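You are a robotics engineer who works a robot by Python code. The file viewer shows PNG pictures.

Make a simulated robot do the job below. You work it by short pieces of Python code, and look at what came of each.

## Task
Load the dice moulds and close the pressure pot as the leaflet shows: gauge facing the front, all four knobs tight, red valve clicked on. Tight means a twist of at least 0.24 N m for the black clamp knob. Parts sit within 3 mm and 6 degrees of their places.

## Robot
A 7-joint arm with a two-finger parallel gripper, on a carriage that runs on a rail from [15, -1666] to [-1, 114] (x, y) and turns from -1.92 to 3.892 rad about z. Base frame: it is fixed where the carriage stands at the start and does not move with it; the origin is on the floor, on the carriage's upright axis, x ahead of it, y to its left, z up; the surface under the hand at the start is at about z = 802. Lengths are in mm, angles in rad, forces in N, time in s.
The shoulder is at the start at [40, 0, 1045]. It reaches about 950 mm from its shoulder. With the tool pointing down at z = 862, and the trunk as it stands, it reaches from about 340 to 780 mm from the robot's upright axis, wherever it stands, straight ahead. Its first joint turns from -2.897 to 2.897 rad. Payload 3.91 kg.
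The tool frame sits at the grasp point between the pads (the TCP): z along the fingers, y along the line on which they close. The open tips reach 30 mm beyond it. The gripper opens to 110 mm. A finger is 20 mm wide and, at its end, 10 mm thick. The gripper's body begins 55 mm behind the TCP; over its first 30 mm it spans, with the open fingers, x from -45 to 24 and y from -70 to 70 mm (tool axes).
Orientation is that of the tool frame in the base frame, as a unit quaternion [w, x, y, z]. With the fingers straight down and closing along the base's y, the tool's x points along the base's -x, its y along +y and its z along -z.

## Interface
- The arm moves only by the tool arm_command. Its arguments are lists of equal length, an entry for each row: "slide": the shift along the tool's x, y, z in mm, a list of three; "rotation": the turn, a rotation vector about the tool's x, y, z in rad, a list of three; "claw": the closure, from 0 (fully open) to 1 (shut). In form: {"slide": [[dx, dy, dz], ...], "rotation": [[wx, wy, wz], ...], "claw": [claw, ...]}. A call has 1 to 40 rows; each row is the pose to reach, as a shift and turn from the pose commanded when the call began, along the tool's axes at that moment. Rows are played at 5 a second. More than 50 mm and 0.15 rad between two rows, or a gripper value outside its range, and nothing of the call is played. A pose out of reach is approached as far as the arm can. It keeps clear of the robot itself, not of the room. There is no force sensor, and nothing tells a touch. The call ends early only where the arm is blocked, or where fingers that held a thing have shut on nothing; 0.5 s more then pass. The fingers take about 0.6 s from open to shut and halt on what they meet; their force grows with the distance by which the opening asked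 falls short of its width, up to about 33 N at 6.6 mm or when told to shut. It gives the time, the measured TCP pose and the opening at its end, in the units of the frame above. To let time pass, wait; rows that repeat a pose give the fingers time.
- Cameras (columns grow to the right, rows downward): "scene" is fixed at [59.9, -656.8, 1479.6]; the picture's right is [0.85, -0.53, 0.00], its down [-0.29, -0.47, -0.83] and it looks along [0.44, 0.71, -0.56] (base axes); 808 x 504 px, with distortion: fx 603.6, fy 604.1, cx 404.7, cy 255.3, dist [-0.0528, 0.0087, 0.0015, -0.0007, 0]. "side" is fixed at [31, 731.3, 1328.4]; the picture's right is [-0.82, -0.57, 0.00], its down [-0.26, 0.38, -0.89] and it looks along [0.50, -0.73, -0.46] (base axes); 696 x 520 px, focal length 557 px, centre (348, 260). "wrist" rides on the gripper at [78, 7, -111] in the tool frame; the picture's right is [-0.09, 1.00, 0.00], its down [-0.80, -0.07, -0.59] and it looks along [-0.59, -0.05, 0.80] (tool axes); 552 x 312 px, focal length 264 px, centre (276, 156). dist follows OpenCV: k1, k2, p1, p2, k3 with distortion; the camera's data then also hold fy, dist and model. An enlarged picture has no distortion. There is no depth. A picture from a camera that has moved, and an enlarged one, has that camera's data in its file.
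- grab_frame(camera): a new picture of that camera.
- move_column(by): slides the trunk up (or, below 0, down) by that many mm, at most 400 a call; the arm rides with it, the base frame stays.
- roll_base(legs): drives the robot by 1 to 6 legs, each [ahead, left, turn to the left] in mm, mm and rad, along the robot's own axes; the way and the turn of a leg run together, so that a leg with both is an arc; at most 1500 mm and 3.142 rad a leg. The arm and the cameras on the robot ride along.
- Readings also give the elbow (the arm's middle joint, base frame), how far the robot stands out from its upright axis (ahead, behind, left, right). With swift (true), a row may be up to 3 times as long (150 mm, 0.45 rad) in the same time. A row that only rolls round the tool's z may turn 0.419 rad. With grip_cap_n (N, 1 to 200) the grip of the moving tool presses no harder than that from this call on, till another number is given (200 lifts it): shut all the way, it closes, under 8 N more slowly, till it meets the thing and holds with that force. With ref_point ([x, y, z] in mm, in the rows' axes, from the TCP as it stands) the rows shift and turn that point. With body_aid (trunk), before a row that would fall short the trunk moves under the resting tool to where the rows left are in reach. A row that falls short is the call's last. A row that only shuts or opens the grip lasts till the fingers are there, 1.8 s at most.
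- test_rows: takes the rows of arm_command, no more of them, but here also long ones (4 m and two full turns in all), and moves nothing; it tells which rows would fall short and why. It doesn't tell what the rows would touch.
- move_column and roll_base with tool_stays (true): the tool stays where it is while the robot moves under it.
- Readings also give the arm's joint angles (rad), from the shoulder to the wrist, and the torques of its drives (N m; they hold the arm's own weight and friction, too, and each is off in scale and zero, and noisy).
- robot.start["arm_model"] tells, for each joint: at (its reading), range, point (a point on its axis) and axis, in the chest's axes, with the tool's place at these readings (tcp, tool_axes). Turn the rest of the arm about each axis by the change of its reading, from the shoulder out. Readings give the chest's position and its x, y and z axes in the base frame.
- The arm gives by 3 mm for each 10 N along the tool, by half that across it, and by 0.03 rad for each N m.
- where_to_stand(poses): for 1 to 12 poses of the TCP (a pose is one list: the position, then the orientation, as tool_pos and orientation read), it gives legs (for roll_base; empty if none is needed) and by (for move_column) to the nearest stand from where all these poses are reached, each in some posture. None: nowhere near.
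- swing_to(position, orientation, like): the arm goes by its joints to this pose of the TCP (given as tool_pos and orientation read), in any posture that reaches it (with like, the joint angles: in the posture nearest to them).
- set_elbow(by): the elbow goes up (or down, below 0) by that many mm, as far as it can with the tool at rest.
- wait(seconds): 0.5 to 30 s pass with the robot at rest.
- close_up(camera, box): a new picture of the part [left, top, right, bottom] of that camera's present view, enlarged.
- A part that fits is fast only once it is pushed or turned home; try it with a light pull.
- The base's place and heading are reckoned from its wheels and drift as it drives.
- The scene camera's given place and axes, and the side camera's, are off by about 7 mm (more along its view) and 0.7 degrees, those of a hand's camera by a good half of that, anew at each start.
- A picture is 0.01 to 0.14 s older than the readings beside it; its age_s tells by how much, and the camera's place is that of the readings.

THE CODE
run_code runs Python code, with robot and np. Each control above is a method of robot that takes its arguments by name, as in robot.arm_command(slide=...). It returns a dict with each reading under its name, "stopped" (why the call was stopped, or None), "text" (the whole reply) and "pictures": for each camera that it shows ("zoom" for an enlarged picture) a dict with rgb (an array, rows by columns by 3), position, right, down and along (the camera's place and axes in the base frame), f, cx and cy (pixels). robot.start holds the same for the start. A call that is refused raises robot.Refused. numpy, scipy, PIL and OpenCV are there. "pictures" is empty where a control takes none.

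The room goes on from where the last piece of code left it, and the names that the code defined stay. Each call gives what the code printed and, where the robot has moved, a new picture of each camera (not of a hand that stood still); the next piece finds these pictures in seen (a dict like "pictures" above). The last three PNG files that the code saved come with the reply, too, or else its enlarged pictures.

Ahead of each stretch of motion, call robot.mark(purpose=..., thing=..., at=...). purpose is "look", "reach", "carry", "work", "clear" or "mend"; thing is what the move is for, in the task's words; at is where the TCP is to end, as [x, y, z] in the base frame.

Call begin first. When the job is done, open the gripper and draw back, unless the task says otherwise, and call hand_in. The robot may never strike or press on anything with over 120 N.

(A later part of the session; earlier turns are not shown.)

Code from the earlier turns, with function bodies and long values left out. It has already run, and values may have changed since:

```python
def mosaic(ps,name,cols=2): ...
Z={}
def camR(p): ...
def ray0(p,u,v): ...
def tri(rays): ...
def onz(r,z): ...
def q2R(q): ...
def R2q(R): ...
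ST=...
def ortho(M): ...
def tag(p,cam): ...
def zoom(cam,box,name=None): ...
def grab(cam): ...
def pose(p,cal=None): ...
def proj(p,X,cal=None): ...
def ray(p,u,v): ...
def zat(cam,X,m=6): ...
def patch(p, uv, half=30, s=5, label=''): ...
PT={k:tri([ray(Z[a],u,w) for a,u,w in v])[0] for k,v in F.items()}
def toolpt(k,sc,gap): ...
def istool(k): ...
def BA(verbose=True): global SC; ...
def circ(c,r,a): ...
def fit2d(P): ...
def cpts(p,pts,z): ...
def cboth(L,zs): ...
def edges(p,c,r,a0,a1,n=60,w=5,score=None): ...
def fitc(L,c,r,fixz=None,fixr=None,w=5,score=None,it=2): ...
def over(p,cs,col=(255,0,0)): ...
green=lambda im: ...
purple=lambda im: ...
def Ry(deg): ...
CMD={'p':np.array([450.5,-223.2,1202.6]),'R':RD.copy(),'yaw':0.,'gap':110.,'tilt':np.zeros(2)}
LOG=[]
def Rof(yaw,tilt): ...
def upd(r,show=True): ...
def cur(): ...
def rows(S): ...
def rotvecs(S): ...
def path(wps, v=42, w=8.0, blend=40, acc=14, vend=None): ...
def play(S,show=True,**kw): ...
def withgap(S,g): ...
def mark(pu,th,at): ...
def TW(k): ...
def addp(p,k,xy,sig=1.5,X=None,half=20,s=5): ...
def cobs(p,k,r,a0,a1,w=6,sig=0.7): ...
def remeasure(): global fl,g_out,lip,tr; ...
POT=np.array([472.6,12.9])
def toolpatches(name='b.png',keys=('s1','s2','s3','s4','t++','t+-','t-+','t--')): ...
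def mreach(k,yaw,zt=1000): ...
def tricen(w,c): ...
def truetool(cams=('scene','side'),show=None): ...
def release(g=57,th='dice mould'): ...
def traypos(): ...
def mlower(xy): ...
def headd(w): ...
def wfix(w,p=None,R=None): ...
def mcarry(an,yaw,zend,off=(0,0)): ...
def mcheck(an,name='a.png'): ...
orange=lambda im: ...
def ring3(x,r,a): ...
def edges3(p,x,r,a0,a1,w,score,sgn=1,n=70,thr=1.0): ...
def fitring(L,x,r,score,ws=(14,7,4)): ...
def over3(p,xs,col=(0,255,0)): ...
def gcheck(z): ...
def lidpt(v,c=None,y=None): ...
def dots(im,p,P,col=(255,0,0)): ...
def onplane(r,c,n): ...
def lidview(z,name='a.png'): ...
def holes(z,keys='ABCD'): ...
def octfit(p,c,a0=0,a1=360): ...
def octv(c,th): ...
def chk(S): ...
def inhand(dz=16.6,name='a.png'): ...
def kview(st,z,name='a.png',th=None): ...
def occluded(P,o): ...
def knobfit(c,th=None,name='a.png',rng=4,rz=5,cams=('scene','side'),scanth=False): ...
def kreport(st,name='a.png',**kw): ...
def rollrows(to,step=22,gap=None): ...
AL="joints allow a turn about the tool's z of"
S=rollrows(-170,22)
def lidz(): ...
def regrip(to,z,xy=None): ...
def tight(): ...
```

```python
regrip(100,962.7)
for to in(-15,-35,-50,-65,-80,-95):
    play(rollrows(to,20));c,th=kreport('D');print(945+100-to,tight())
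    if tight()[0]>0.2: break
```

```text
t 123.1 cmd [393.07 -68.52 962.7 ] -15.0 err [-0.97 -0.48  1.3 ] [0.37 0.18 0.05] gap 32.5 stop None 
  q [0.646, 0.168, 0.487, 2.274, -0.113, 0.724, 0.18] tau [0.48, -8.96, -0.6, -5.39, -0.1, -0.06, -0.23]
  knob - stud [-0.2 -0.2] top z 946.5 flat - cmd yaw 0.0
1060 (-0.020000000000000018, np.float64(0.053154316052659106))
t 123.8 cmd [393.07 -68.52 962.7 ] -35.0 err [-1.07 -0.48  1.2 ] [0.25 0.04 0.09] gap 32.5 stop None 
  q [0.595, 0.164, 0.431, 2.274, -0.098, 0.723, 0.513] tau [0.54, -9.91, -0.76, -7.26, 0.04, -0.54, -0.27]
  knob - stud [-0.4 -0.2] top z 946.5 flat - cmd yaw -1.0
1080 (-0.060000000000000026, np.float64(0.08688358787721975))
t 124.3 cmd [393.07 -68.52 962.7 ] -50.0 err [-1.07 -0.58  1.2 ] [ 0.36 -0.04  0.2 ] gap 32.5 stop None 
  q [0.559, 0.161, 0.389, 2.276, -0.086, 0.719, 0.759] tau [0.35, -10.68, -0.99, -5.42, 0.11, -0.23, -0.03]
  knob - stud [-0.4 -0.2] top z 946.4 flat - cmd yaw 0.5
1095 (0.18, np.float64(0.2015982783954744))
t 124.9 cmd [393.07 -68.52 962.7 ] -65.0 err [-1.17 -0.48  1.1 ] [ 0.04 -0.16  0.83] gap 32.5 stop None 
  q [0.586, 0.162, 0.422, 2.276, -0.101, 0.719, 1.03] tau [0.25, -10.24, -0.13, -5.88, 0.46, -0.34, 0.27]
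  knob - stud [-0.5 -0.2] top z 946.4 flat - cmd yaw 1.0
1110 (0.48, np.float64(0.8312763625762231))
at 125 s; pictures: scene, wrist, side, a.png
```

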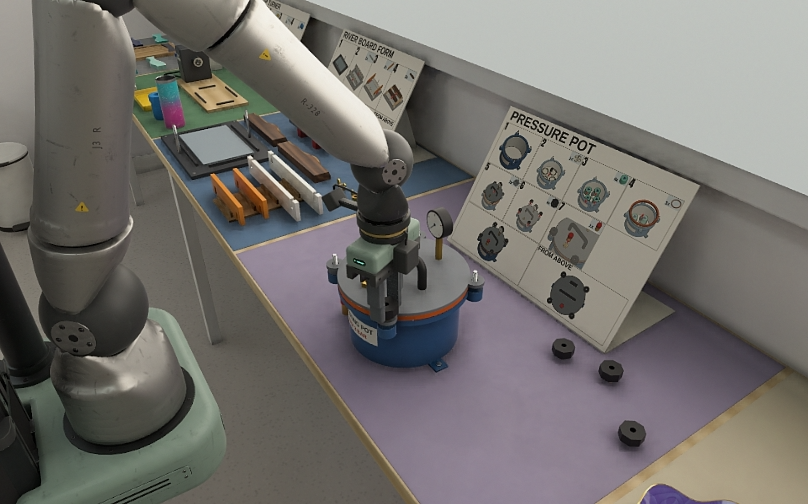

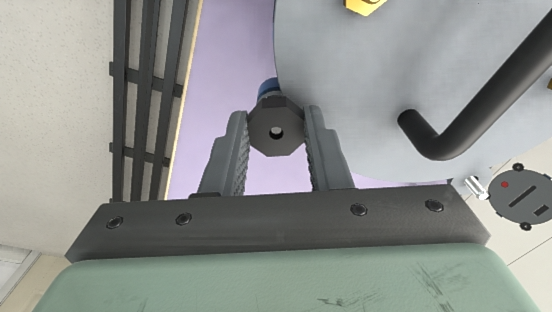

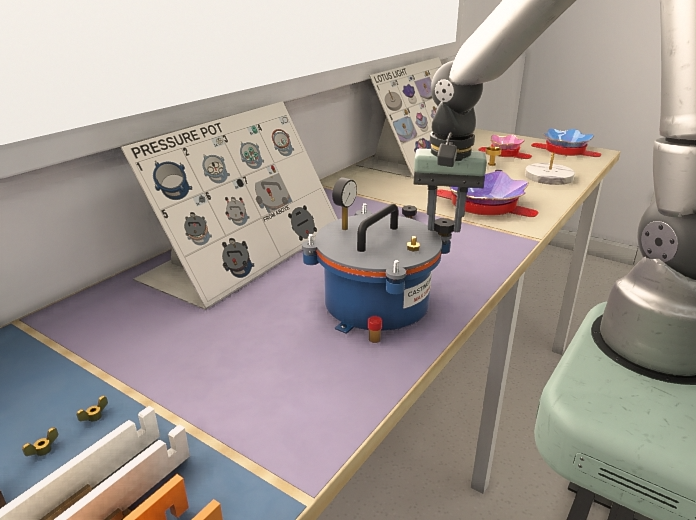

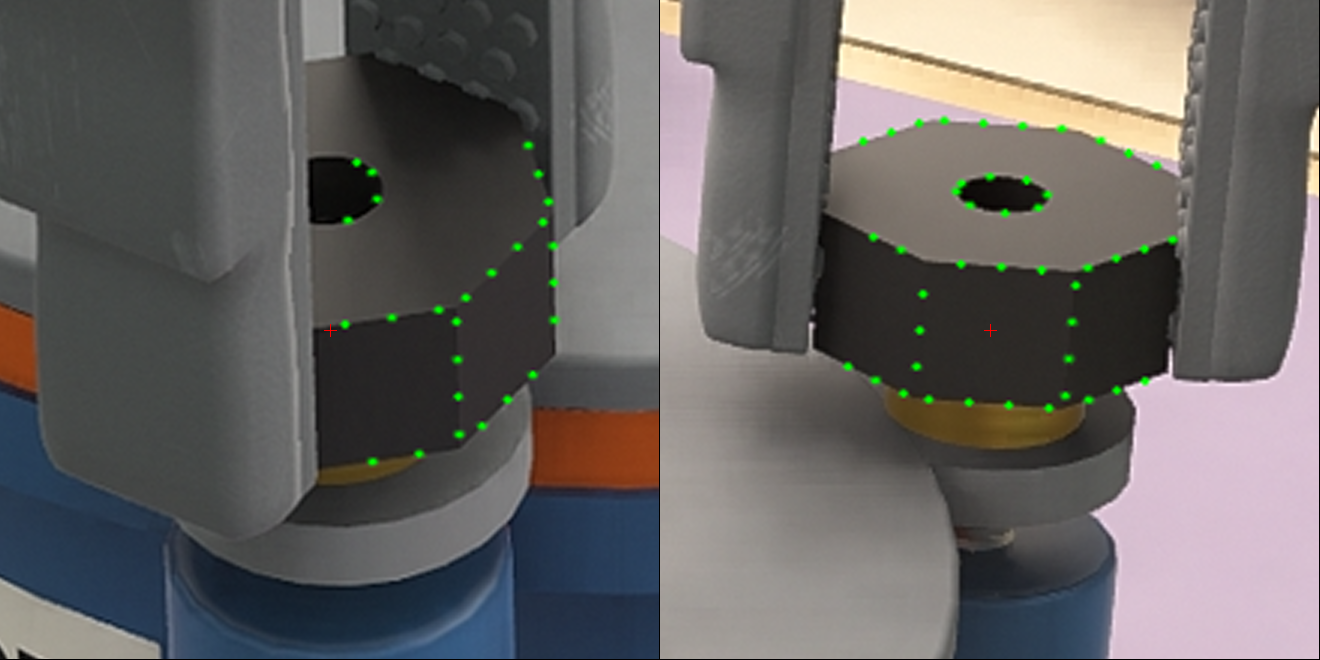

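```python
def kreach(k,yaw,via=[]):
    release(50,'black clamp knob')
    q=PT[k][:2];y0=CMD['yaw'];n=len(via)+1
    S=path([dict(z=1015,yaw=y0+(yaw-y0)*.08,b=25)]+[dict(p=[*v,1015],yaw=y0+(yaw-y0)*(.08+.62*f),b=45) for v,f in via]+[dict(p=[*q,1000],yaw=y0+(yaw-y0)*.7,b=70),dict(z=875,yaw=yaw,b=8),dict(z=848,v=14,b=2),dict(z=839.6,v=4)],w=8.4);chk(S)
    mark('reach','black clamp knob',[*q,839.6]);play(S)
    inhand(16.6,'b.png');truetool()
kreach('k2',66.5)
c=[407.3,12.3,945.8];a=zat('scene',c);b=zat('side',c);Z['c_nip'],Z['s_nip']=a,b
ims=[patch(p,proj(p,c),30,6) for p in(a,b)]
for k in 'ABC':
    for cam in('scene','side'):
        p=zat(cam,PT[k]);Z[cam+k]=p;ims.append(patch(p,proj(p,PT[k]),30,6,k))
mosaic(ims,'a.png',4)
```

```text
t 125.4 cmd [393.07 -68.52 962.7 ] -65.0 err [-0.47 -0.18  0.3 ] [ 0.04 -0.16  0.32] gap 50.5 stop None 
  q [0.585, 0.164, 0.421, 2.278, -0.101, 0.716, 1.038] tau [0.23, -10.35, -0.52, -6.1, -0.07, 0.09, -0.13]
22 every row is in reach
t 130.2 cmd [ 655.77 -176.48  839.6 ] 66.5 err [-0.37  2.18 -0.2 ] [ 0.1   0.06 -0.07] gap 50.5 stop None 
  q [0.627, 1.051, 0.632, 1.272, -0.644, 1.021, -1.063] tau [1.12, -23.86, 3.99, -5.82, -0.09, -0.1, -0.29]
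knob in hand [ 1.63 -1.93 16.6 ] [4.18 0.03] flat -3.0
  true tool - cmd [ 0.01  0.87 -0.11] n ['sc', 'sc'] res 0.2
at 130 s; pictures: scene, wrist, side, b.png, a.png
```

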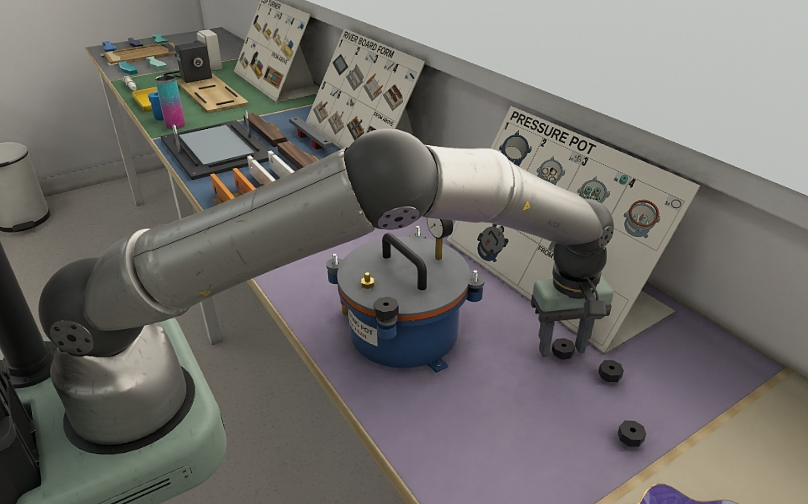

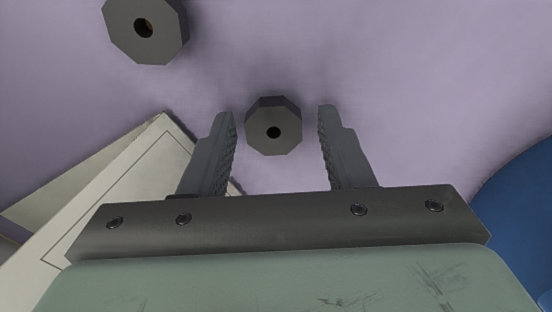

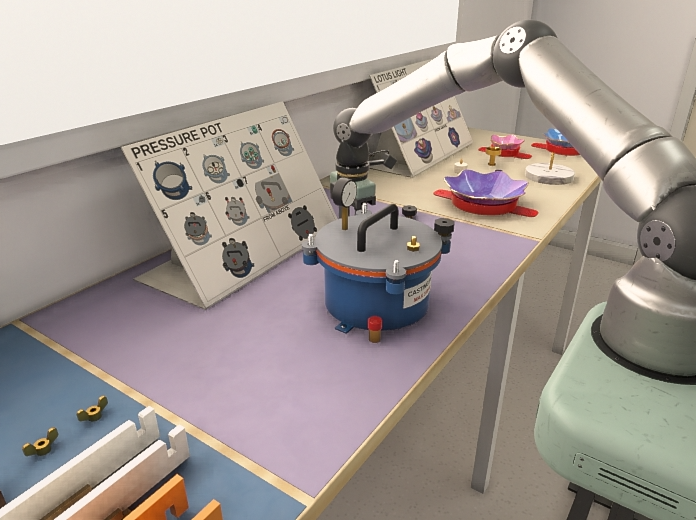

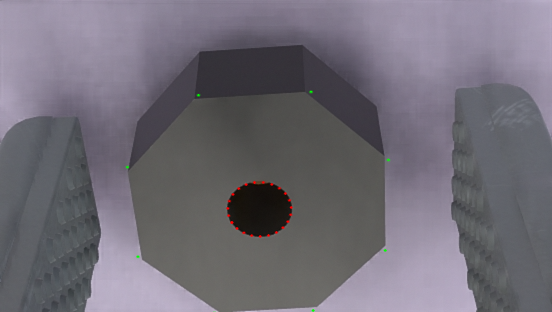

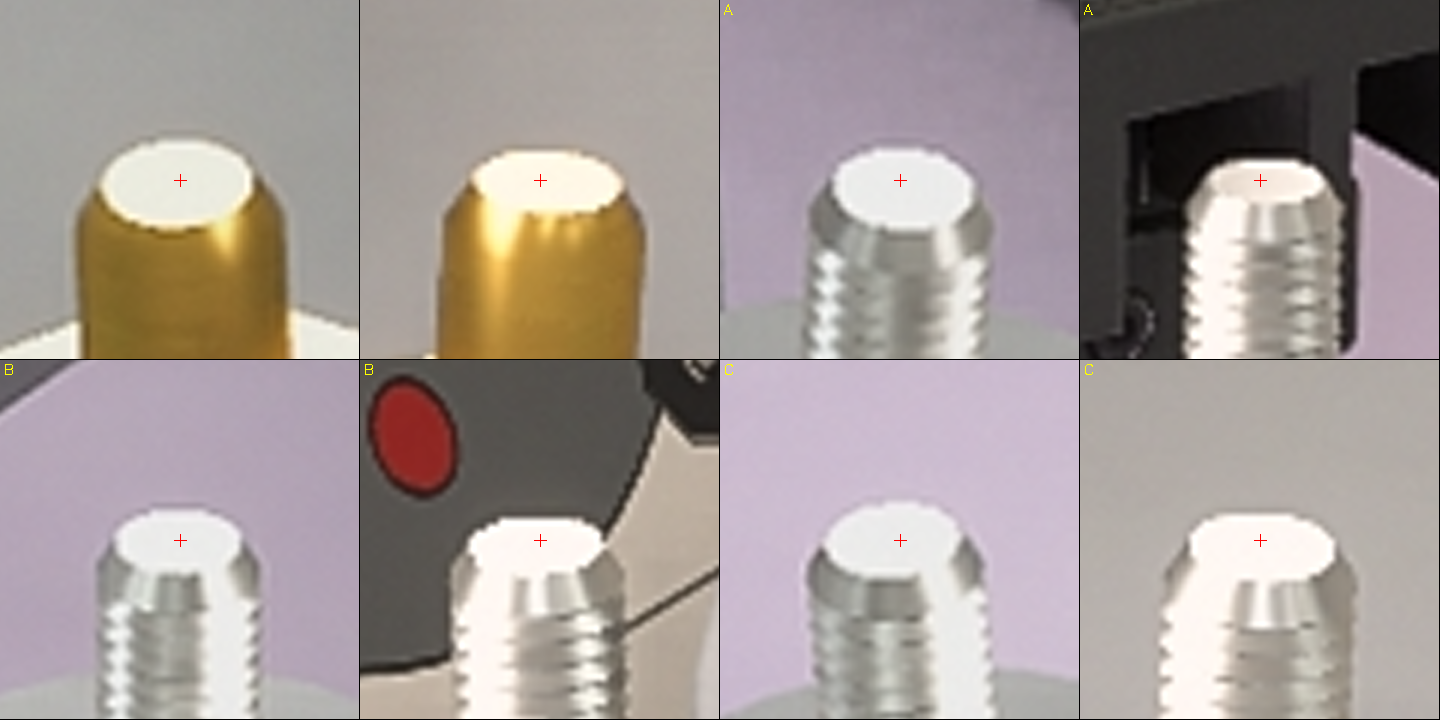

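```python
for k,u,v in (('A',(903,188),(1265,181)),('B',(178,541),(535,547)),('C',(892,539),(1262,546))):
    f=lambda p,xy:ray(p,*(proj(p,PT[k])+(np.array(xy)%360-180)/6))
    x,e=tri([f(Z['scene'+k],u),f(Z['side'+k],v)]);print(k,x-PT[k],e);PT[k]=x
f=lambda p,xy:ray(p,*(proj(p,c)+(np.array(xy)%360-180)/6))
NIP,e=tri([f(Z['c_nip'],(177,184)),f(Z['s_nip'],(547,182))]);print(NIP,e)
def kgrip(o):
    d=(CMD['R']@np.array([o[0]-0.2,o[1],0]))*0.7
    play(withgap(path([dict(p=CMD['p']+d,gap=42,v=3)]),0),grip_cap_n=200)
    assert 30<ST['gap']<35
    return inhand(16.4,None)
def kcarry(st,via,yaw,o):
    s=PT[st][:2]-(Ry(yaw)@np.array([o[0]-0.2,0,0]))[:2]+[0,-0.4];y0=CMD['yaw']
    S=path([dict(z=1015,yaw=y0+(yaw-y0)*.25,b=50)]+[dict(p=[*v,1015],yaw=y0+(yaw-y0)*(.25+.75*f),b=45) for v,f in via]+[dict(p=[*s,1015],yaw=yaw,b=15),dict(z=990,v=8,b=1),dict(z=983,v=2.5)]);chk(S)
    mark('carry','black clamp knob',[*s,966]);play(S)
    return kreport(st)
o=kgrip([1.63,-1.93])
c,th=kcarry('B',[((625,65),.8)],159,o)
```

```text
A [-0.09 -0.35 -0.16] [0.0, 0.0]
B [ 0.07  0.3  -0.24] [0.0, 0.0]
C [-0.26  0.31 -0.05] [0.0, 0.0]
[407.05  12.16 945.74] [0.0, 0.0]
t 131.4 cmd [ 656.61 -177.94  839.6 ] 66.5 err [-0.51  0.54  0.2 ] [ 0.    0.   -0.07] gap 32.3 stop None 
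  q [0.628, 1.054, 0.632, 1.265, -0.642, 1.023, -1.068] tau [0.51, -24.25, 4.04, -6.09, -0.2, -0.18, -0.14]
knob in hand [ 0.31 -0.68 16.4 ] [4.17 0.03] flat 6.5
20 every row is in reach
t 135.9 cmd [552.03  93.75 983.  ] 159.0 err [-1.13  1.75  0.1 ] [-0.09  0.13 -0.2 ] gap 32.3 stop None 
  q [0.572, 0.754, 1.107, 1.721, -0.737, 1.148, -2.016] tau [0.08, -17.21, 5.5, -6.1, -0.16, -0.09, -0.16]
  knob - stud [-0.4  0.7] top z 965.6 flat - cmd yaw -0.5
at 136 s; pictures: scene, wrist, side, a.png
```

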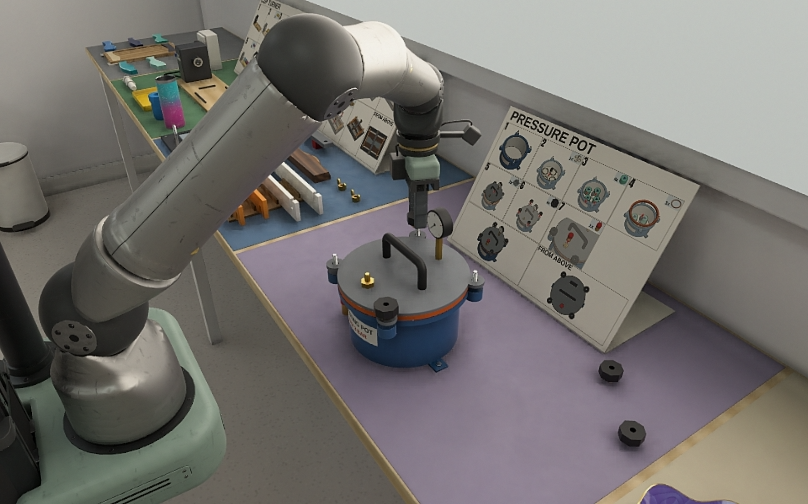

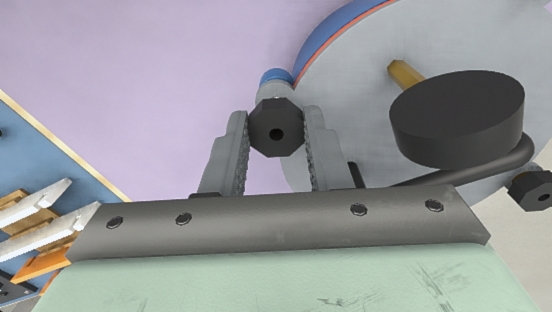

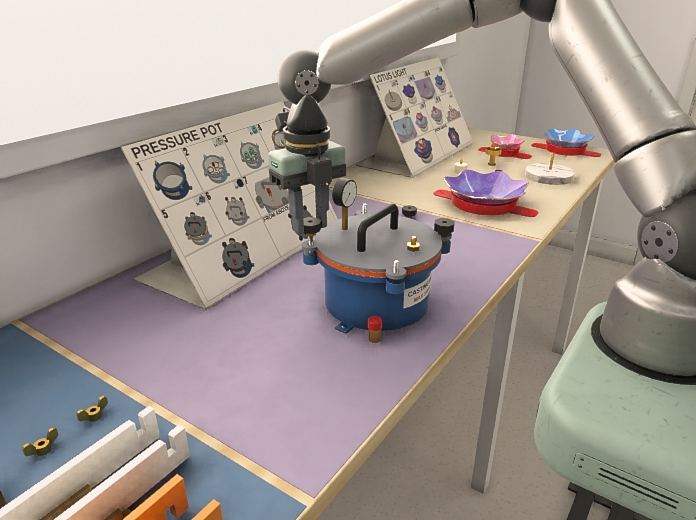

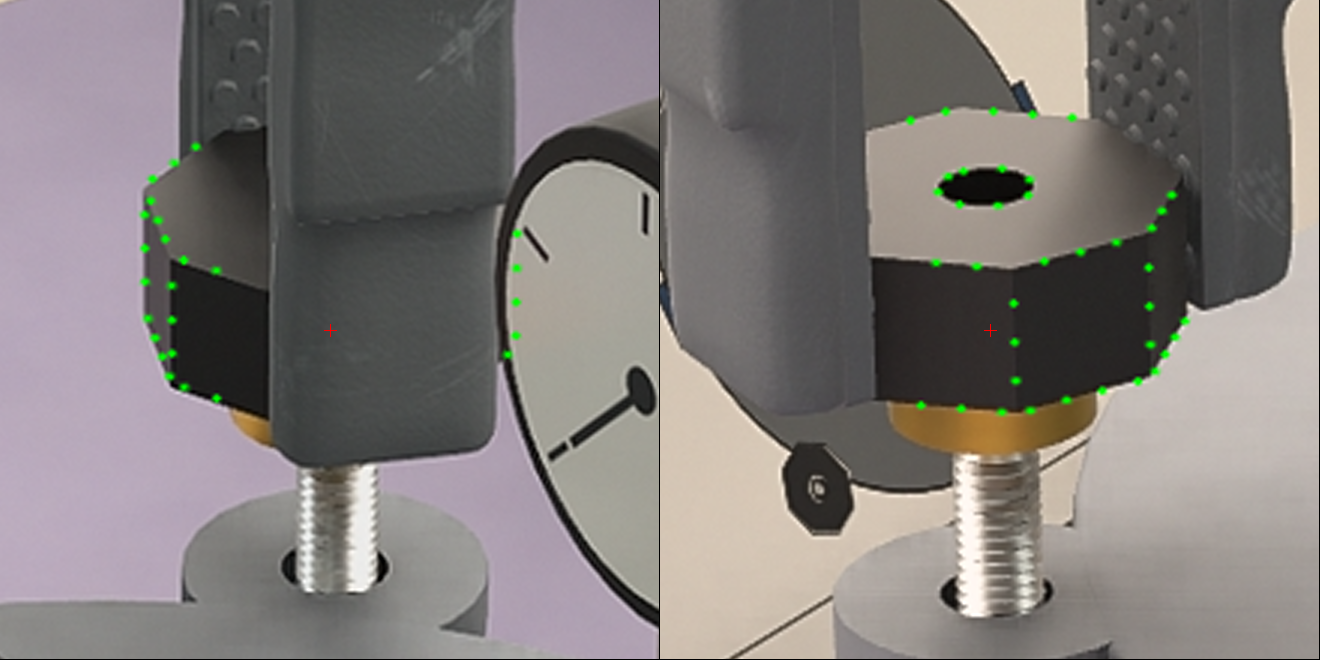

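```python
def kinsert(st,c):
    dz=CMD['p'][2]-c[2];s=CMD['p'][:2]-0.35*(c[:2]-PT[st][:2])
    mark('carry','black clamp knob',[*s,950.2+dz])
    play(path([dict(p=[*s,CMD['p'][2]-1],v=2,b=.3),dict(z=959+dz,v=3)]))
    assert ST['p'][2]-CMD['p'][2]<2.6
    play(path([dict(z=950.2+dz-2.2,v=4)]))
    c,th=kreport(st);assert abs(c[2]-950.2)<0.6
kinsert('B',c)
mark('work','black clamp knob',CMD['p'])
S=rollrows(-141,23.2);chk(S);play(S)
c,th=kreport('B')
```

```text
t 136.9 cmd [552.17  93.51 976.4 ] 159.0 err [-0.47  1.89  0.5 ] [-0.11  0.02 -0.2 ] gap 32.3 stop None 
  q [0.569, 0.761, 1.098, 1.728, -0.745, 1.136, -2.012] tau [1.75, -17.65, 5.71, -6.57, 0.05, 0.04, -0.26]
t 137.7 cmd [552.17  93.51 965.4 ] 159.0 err [-0.47 -0.01  1.9 ] [ 0.   0.  -0.2] gap 32.3 stop None 
  q [0.562, 0.77, 1.087, 1.737, -0.756, 1.117, -2.004] tau [0.25, -15.33, 4.12, -3.72, 0.13, 0.05, -0.21]
  knob - stud [-0.2  0.2] top z 950.4 flat - cmd yaw 0.0
13 every row is in reach
t 140.8 cmd [552.17  93.51 965.4 ] -141.0 err [0.53 1.29 1.5 ] [ 0.22  0.08 -0.1 ] gap 32.3 stop None 
  q [-0.248, 0.494, -0.086, 1.737, 0.052, 0.913, 2.602] tau [0.64, -16.54, -1.43, -6.2, -0.03, -0.08, -0.18]
  knob - stud [ 0.2 -0.1] top z 948.9 flat - cmd yaw -1.5
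at 141 s; pictures: scene, wrist, side, a.png
```

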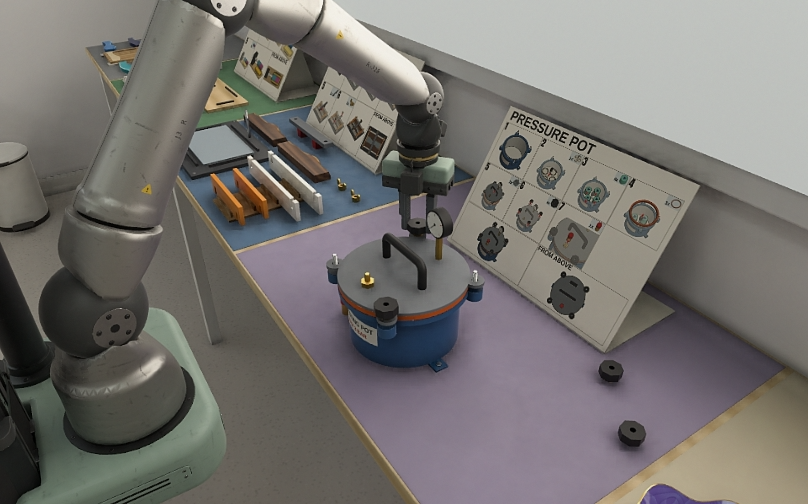

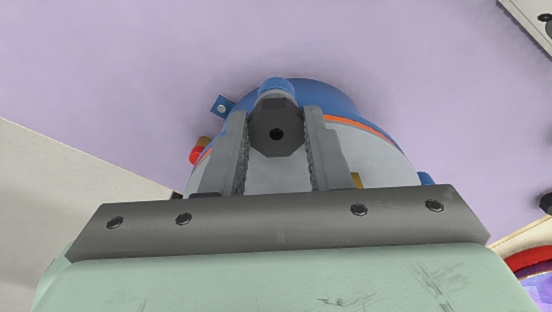

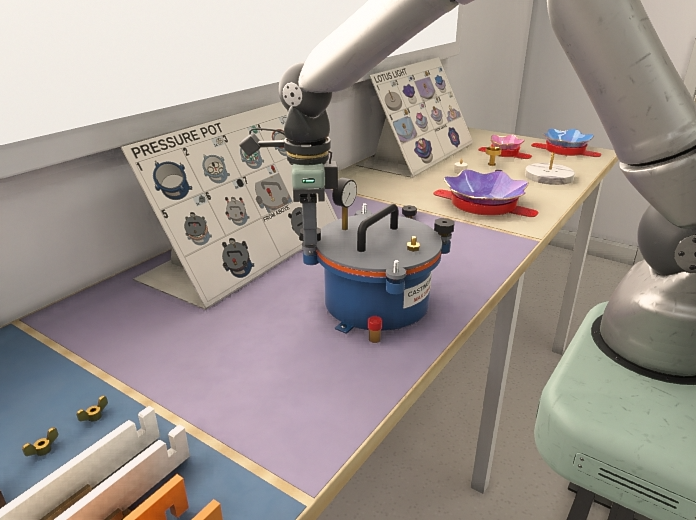

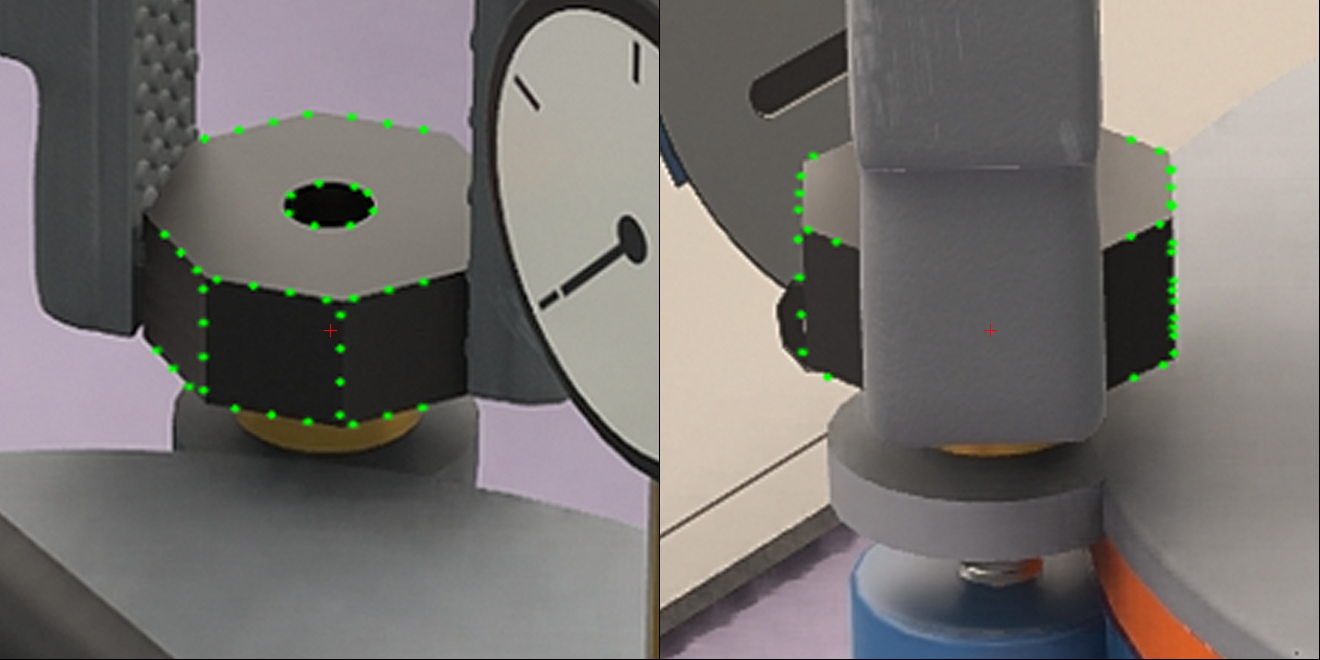

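```python
def stroke(back,to,z):
    mark('work','black clamp knob',[*CMD['p'][:2],z])
    S=withgap([],48)+rollrows(back,23.5,gap=48)
    s=S[-1].copy();s[2]=z;s[4]=42;S.append(s);S=withgap(S,0)
    n=int(np.ceil((back-to)/22.6))
    for y in np.linspace(back,to,n+1)[1:]:
        s=S[-1].copy();s[3]=y;S.append(s)
    play(S);assert 31<ST['gap']<34.6,ST['gap']
def screwdown(st):
    e=CMD['yaw']
    for z in(965.3,964.4):
        stroke(e+270,e,z);c,th=kreport(st)
        assert tight()[0]<0.25
    assert c[2]>946.9
    stroke(e+270,e+45,963.6);c,th=kreport(st);print(1065,tight())
    while CMD['yaw']>e-20:
        tq=(tight()[0]+tight()[1]/1.72)/2
        if tight()[0]>=0.42 and tq>0.38: break
        play(rollrows(CMD['yaw']-np.clip((0.52-max(tq,0))/0.02,5,22),12));print(1110-(CMD['yaw']-e),tight())
    kreport(st)
screwdown('B')
```

```text
t 147.7 cmd [552.17  93.51 965.3 ] -141.0 err [-0.57 -0.21 -0.7 ] [ 0.25 -0.03 -0.1 ] gap 32.3 stop None 
  q [-0.258, 0.496, -0.099, 1.742, 0.063, 0.904, 2.595] tau [-0.19, -19.93, -1.31, -9.83, 0.23, -1.02, -0.11]
  knob - stud [ 0.2 -0.1] top z 948.0 flat - cmd yaw -2.0
t 154.5 cmd [552.17  93.51 964.4 ] -141.0 err [ 0.43  1.79 -1.3 ] [ 0.22  0.08 -0.1 ] gap 32.3 stop None 
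  q [-0.25, 0.497, -0.089, 1.74, 0.056, 0.906, 2.602] tau [1.6, -20.07, -3.15, -9.62, -0.57, -0.66, -0.2]
  knob - stud [ 0.2 -0.1] top z 947.1 flat - cmd yaw -1.5
t 161.0 cmd [552.17  93.51 963.6 ] -96.0 err [ 0.53  1.49 -0.2 ] [ 0.08 -0.09  0.25] gap 32.3 stop None 
  q [-0.133, 0.497, 0.068, 1.744, -0.04, 0.901, 1.89] tau [1.19, -20.03, -1.59, -6.73, -0.24, 0.21, 0.0]
  knob - stud [-0.2  0. ] top z 946.3 flat - cmd yaw 1.5
1065 (0.21, np.float64(0.24687627869307655))
t 161.7 cmd [552.17  93.51 963.6 ] -113.2 err [ 0.83  1.39 -0.2 ] [ 0.06 -0.1   0.16] gap 32.3 stop None 
  q [-0.161, 0.496, 0.03, 1.742, -0.016, 0.902, 2.166] tau [1.76, -19.55, -2.28, -6.3, -0.28, 0.7, 0.11]
1082.16168199574 (0.32, np.float64(0.1604820989551477))
t 162.4 cmd [552.17  93.51 963.6 ] -128.8 err [ 1.03  1.19 -0.2 ] [ 0.15 -0.05  0.52] gap 32.3 stop None 
  q [-0.209, 0.496, -0.035, 1.742, 0.024, 0.901, 2.403] tau [2.32, -19.7, -2.44, -6.73, -0.3, 0.62, 0.27]
1097.8290933481362 (0.48, np.float64(0.5243134398192342))
  knob - stud [ 0.1 -0.1] top z 946.2 flat - cmd yaw 0.5
at 162 s; pictures: scene, wrist, side, a.png
```

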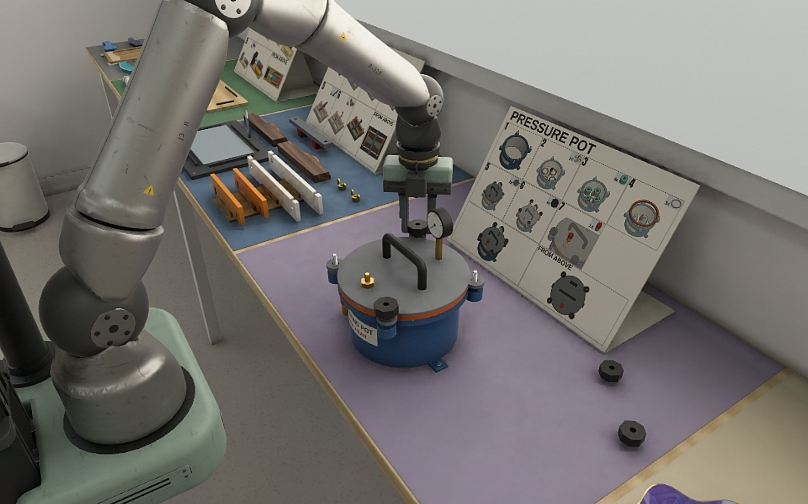

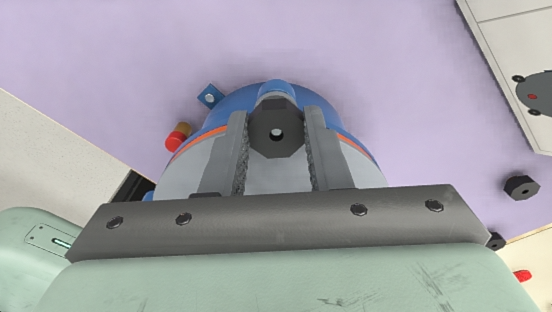

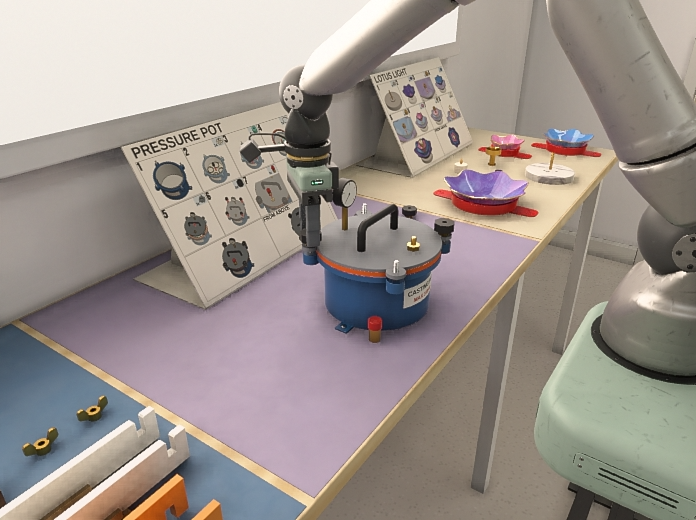

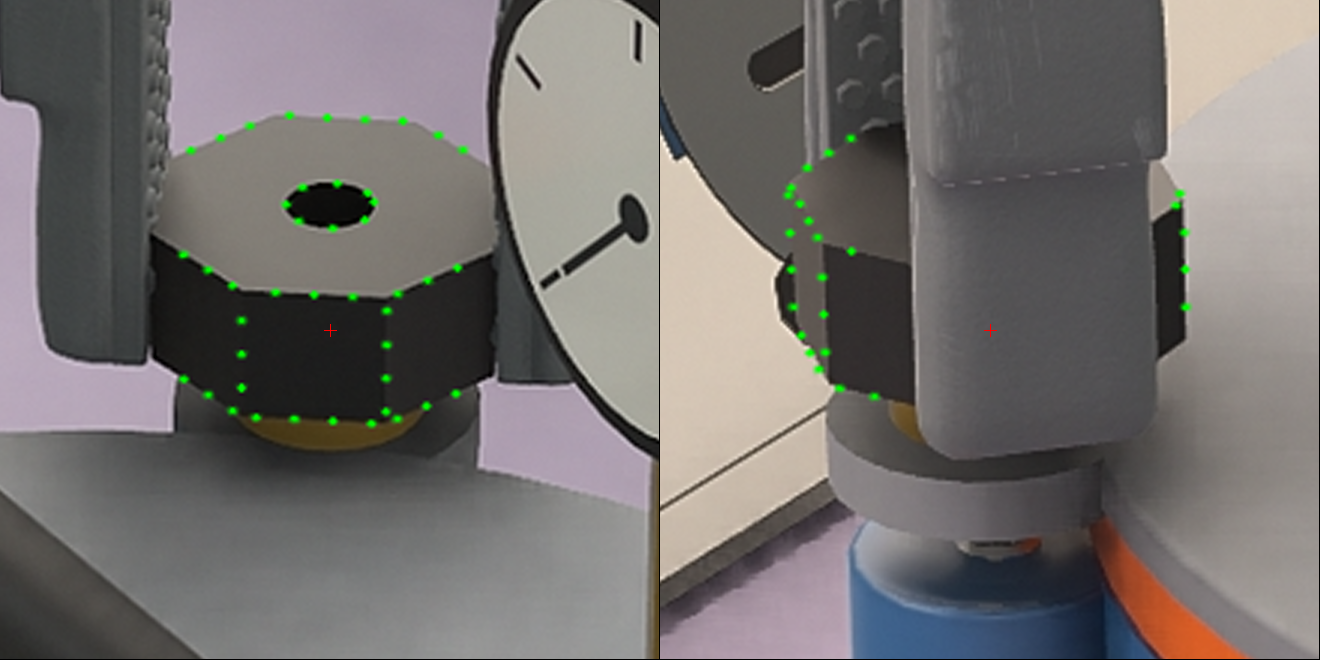

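```python
mark('work','black clamp knob',CMD['p'])
play(rollrows(CMD['yaw']-8,12));print(tight())
assert tight()[0]>0.38
def kreach(k,yaw,via=[]):
    q=PT[k][:2];y0=CMD['yaw']
    wp=[dict(z=1015,yaw=y0+(yaw-y0)*.08,b=25)]+[dict(p=[*v,1015],yaw=y0+(yaw-y0)*(.08+.62*f),b=45) for v,f in via]+[dict(p=[*q,980],yaw=y0+(yaw-y0)*.7,b=70),dict(z=875,yaw=yaw,b=8),dict(z=848,v=14,b=2),dict(z=839.3,v=4)]
    chk(path(wp,w=8.4))
    release(50,'black clamp knob');print('released',tight())
    mark('reach','black clamp knob',[*q,839.3]);play(path(wp,w=8.4))
    o=inhand(16.6,'b.png');truetool();return o
o=kreach('k3',13.5,[((630,65),.22)])
```

```text
t 163.0 cmd [552.17  93.51 963.6 ] -136.8 err [ 1.03  0.99 -0.2 ] [ 0.08 -0.21  0.88] gap 32.3 stop None 
  q [-0.236, 0.496, -0.068, 1.744, 0.044, 0.899, 2.52] tau [2.57, -20.39, -2.58, -6.48, 0.03, 0.47, 0.52]
(0.73, np.float64(0.8787840443009527))
24 every row is in reach
t 163.5 cmd [552.17  93.51 963.6 ] -136.8 err [-1.77 -0.11  0.4 ] [ 0.23 -0.28 -0.1 ] gap 50.3 stop None 
  q [-0.236, 0.492, -0.072, 1.747, 0.045, 0.899, 2.532] tau [-0.27, -17.74, -1.7, -7.64, -0.12, 0.08, -0.16]
released (0.04999999999999999, np.float64(-0.10017656995948533))
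t 168.6 cmd [ 681.84 -253.8   839.3 ] 13.5 err [-0.44  0.1   0.6 ] [ 0.13 -0.1  -0.17] gap 50.3 stop None 
  q [0.543, 1.129, 0.377, 0.969, -0.38, 1.101, -0.429] tau [-0.13, -25.82, 1.48, -8.01, -0.01, -0.14, -0.13]
knob in hand [ 0.86 -1.25 16.6 ] [4.19 0.04] flat 2.5
  true tool - cmd [-0.34  0.49  0.39] n ['sc', 'sc'] res 0.2
at 169 s; pictures: scene, wrist, side, b.png
```

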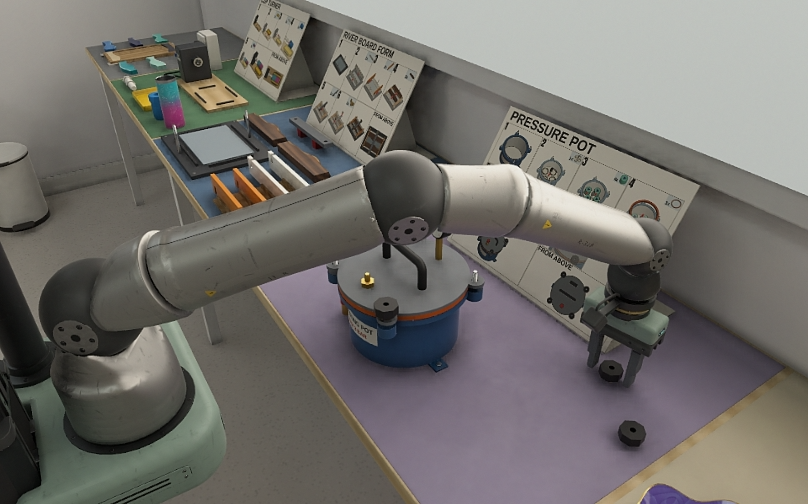

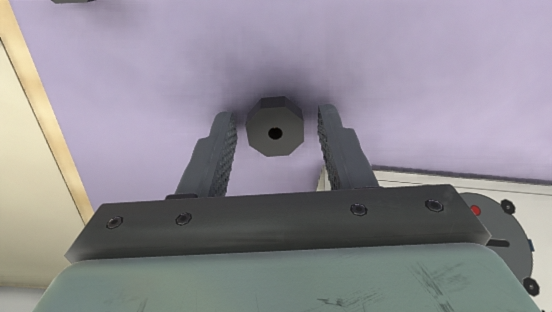

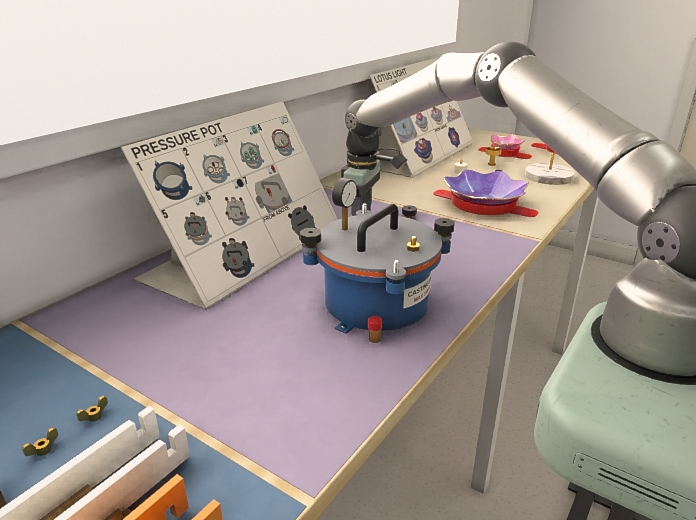

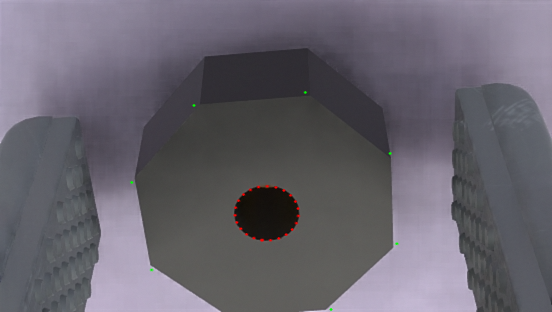

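```python
o=kgrip([o[0],o[1]+0.8])
c,th=kcarry('A',[],143,o)
```

```text
t 169.9 cmd [ 681.47 -254.21  839.3 ] 13.5 err [-0.27  0.41  0.9 ] [ 0.01 -0.11 -0.17] gap 32.3 stop None 
  q [0.545, 1.126, 0.377, 0.977, -0.38, 1.094, -0.428] tau [0.61, -26.14, 2.48, -7.83, -0.06, 0.04, -0.19]
knob in hand [-0.32 -0.77 16.4 ] [4.2  0.03] flat -2.0
23 every row is in reach
t 174.8 cmd [553.92 -67.57 983.  ] 143.0 err [0.18 1.77 1.1 ] [ 0.    0.   -0.09] gap 32.3 stop None 
  q [0.805, 0.654, 0.948, 1.733, -0.599, 1.072, -2.149] tau [0.35, -17.31, 4.15, -6.04, -0.13, -0.04, -0.19]
  knob - stud [-0.2  0.9] top z 966.7 flat - cmd yaw 0.5
at 175 s; pictures: scene, wrist, side, a.png
```

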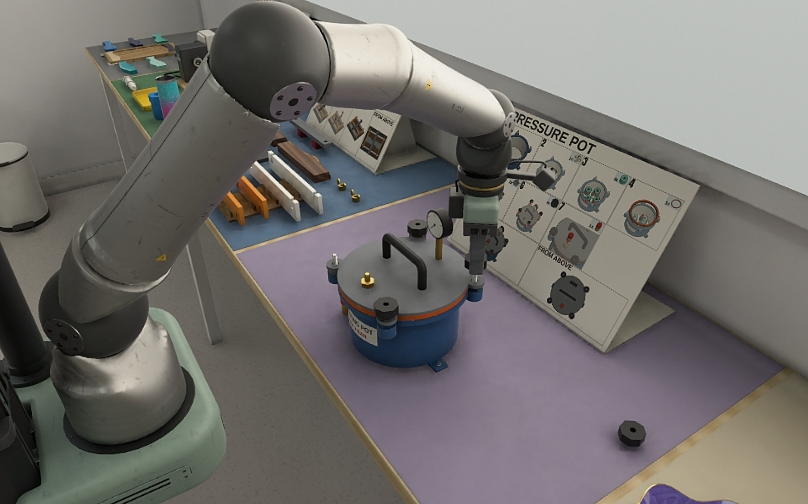

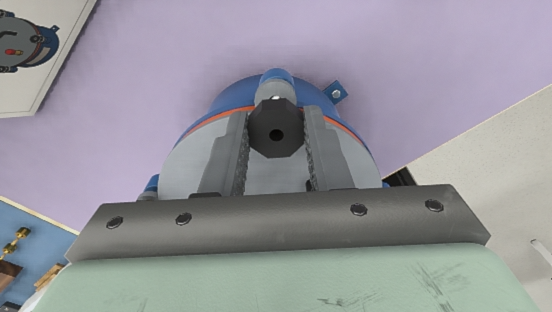

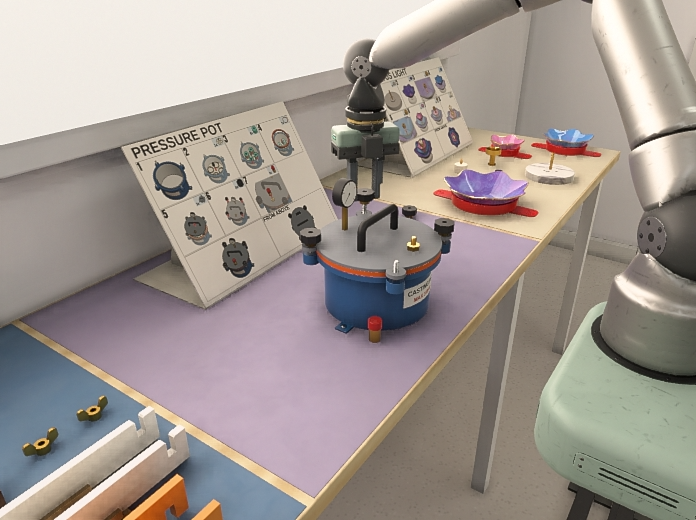

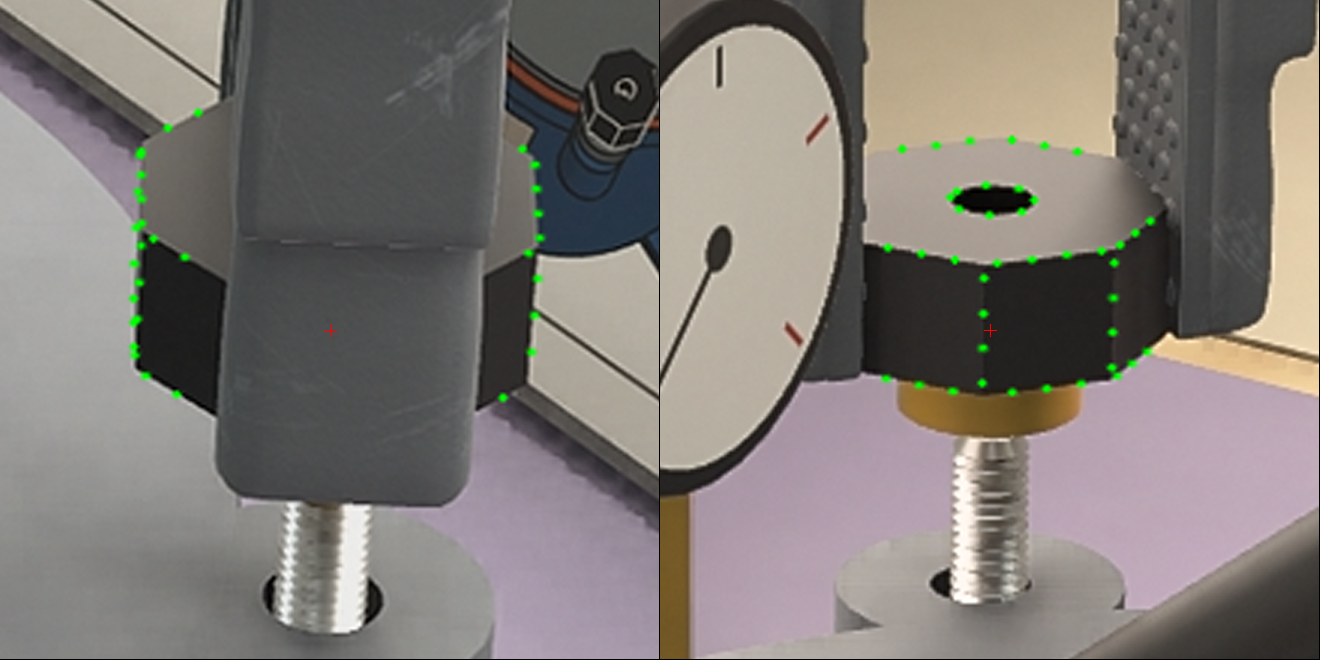

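```python
def screwdown(st):
    e=CMD['yaw']
    for z in(965.3,964.4):
        stroke(e+270,e,z);c,th=kreport(st)
        assert tight()[0]<0.25
    assert c[2]>946.9
    stroke(e+270,e+30,963.6);print(1080,tight())
    while CMD['yaw']>e-20:
        tq=(tight()[0]+tight()[1]/1.72)/2
        if tight()[0]>=0.48 and tq>0.44: break
        play(rollrows(CMD['yaw']-np.clip((0.56-max(tq,0))/0.021,5,22),12));print(1110-(CMD['yaw']-e),tight())
    kreport(st)
kinsert('A',c)
mark('work','black clamp knob',CMD['p'])
S=rollrows(-157,23.2);chk(S);play(S)
c,th=kreport('A');assert c[2]<949.6
screwdown('A')
```

```text
t 175.8 cmd [553.99 -67.89 975.3 ] 143.0 err [ 0.51 -0.11  0.1 ] [ 0.    0.   -0.09] gap 32.3 stop None 
  q [0.801, 0.665, 0.937, 1.738, -0.607, 1.058, -2.145] tau [1.4, -16.97, 3.53, -6.46, -0.11, -0.11, -0.26]
t 176.5 cmd [553.99 -67.89 964.3 ] 143.0 err [-0.59  0.19  3.1 ] [ 0.   0.  -0.2] gap 32.3 stop None 
  q [0.792, 0.677, 0.927, 1.745, -0.62, 1.04, -2.135] tau [0.8, -14.55, 2.87, -4.63, -0.3, 0.51, -0.22]
  knob - stud [0.1 0. ] top z 950.0 flat - cmd yaw 0.5
13 every row is in reach
t 179.6 cmd [553.99 -67.89 964.3 ] -157.0 err [0.71 1.89 1.5 ] [ 0.02 -0.11 -0.16] gap 32.3 stop None 
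  q [-0.063, 0.501, -0.25, 1.745, 0.15, 0.915, 2.491] tau [1.23, -15.53, -2.96, -6.67, -0.31, -0.58, -0.13]
  knob - stud [ 0.1 -0.2] top z 949.0 flat - cmd yaw -1.0
t 186.9 cmd [553.99 -67.89 965.3 ] -157.0 err [0.61 1.79 0.  ] [ 0.02 -0.11 -0.16] gap 32.3 stop None 
  q [-0.07, 0.501, -0.258, 1.749, 0.157, 0.911, 2.489] tau [1.34, -19.29, -4.37, -8.89, -0.37, -0.33, -0.2]
  knob - stud [ 0.1 -0.1] top z 948.1 flat - cmd yaw -1.0
t 193.9 cmd [553.99 -67.89 964.4 ] -157.0 err [-0.69  1.89 -1.6 ] [ 0.    0.   -0.16] gap 32.3 stop None 
  q [-0.08, 0.501, -0.272, 1.752, 0.164, 0.909, 2.482] tau [0.73, -19.23, -3.19, -9.0, -0.01, -0.75, -0.09]
  knob - stud [ 0.1 -0.1] top z 947.2 flat - cmd yaw -1.0
t 200.6 cmd [553.99 -67.89 963.6 ] -127.0 err [0.01 2.59 0.5 ] [ 0.1  -0.21 -0.28] gap 32.3 stop None 
  q [0.005, 0.494, -0.159, 1.752, 0.101, 0.901, 2.012] tau [2.15, -19.32, -3.73, -9.98, -0.54, -0.88, -0.15]
1080 (0.06, np.float64(-0.27988321209833655))
t 201.4 cmd [553.99 -67.89 963.6 ] -149.0 err [0.31 2.19 0.4 ] [ 0.14 -0.08  0.43] gap 32.3 stop None 
  q [-0.04, 0.499, -0.22, 1.752, 0.138, 0.902, 2.356] tau [1.72, -20.67, -3.59, -9.26, -0.01, -0.42, 0.19]
1102.0 (0.4, np.float64(0.4345045909928326))
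t 201.9 cmd [553.99 -67.89 963.6 ] -160.1 err [ 0.41  1.79 -0.5 ] [ 0.06 -0.34  0.99] gap 32.4 stop None 
  q [-0.075, 0.501, -0.265, 1.754, 0.164, 0.902, 2.517] tau [2.19, -19.66, -3.8, -7.87, 0.22, -0.13, 0.46]
1113.1281202797227 (0.67, np.float64(0.9941667595426676))
  knob - stud [0.2 0. ] top z 946.2 flat - cmd yaw 1.5
at 202 s; pictures: scene, wrist, side, a.png
```

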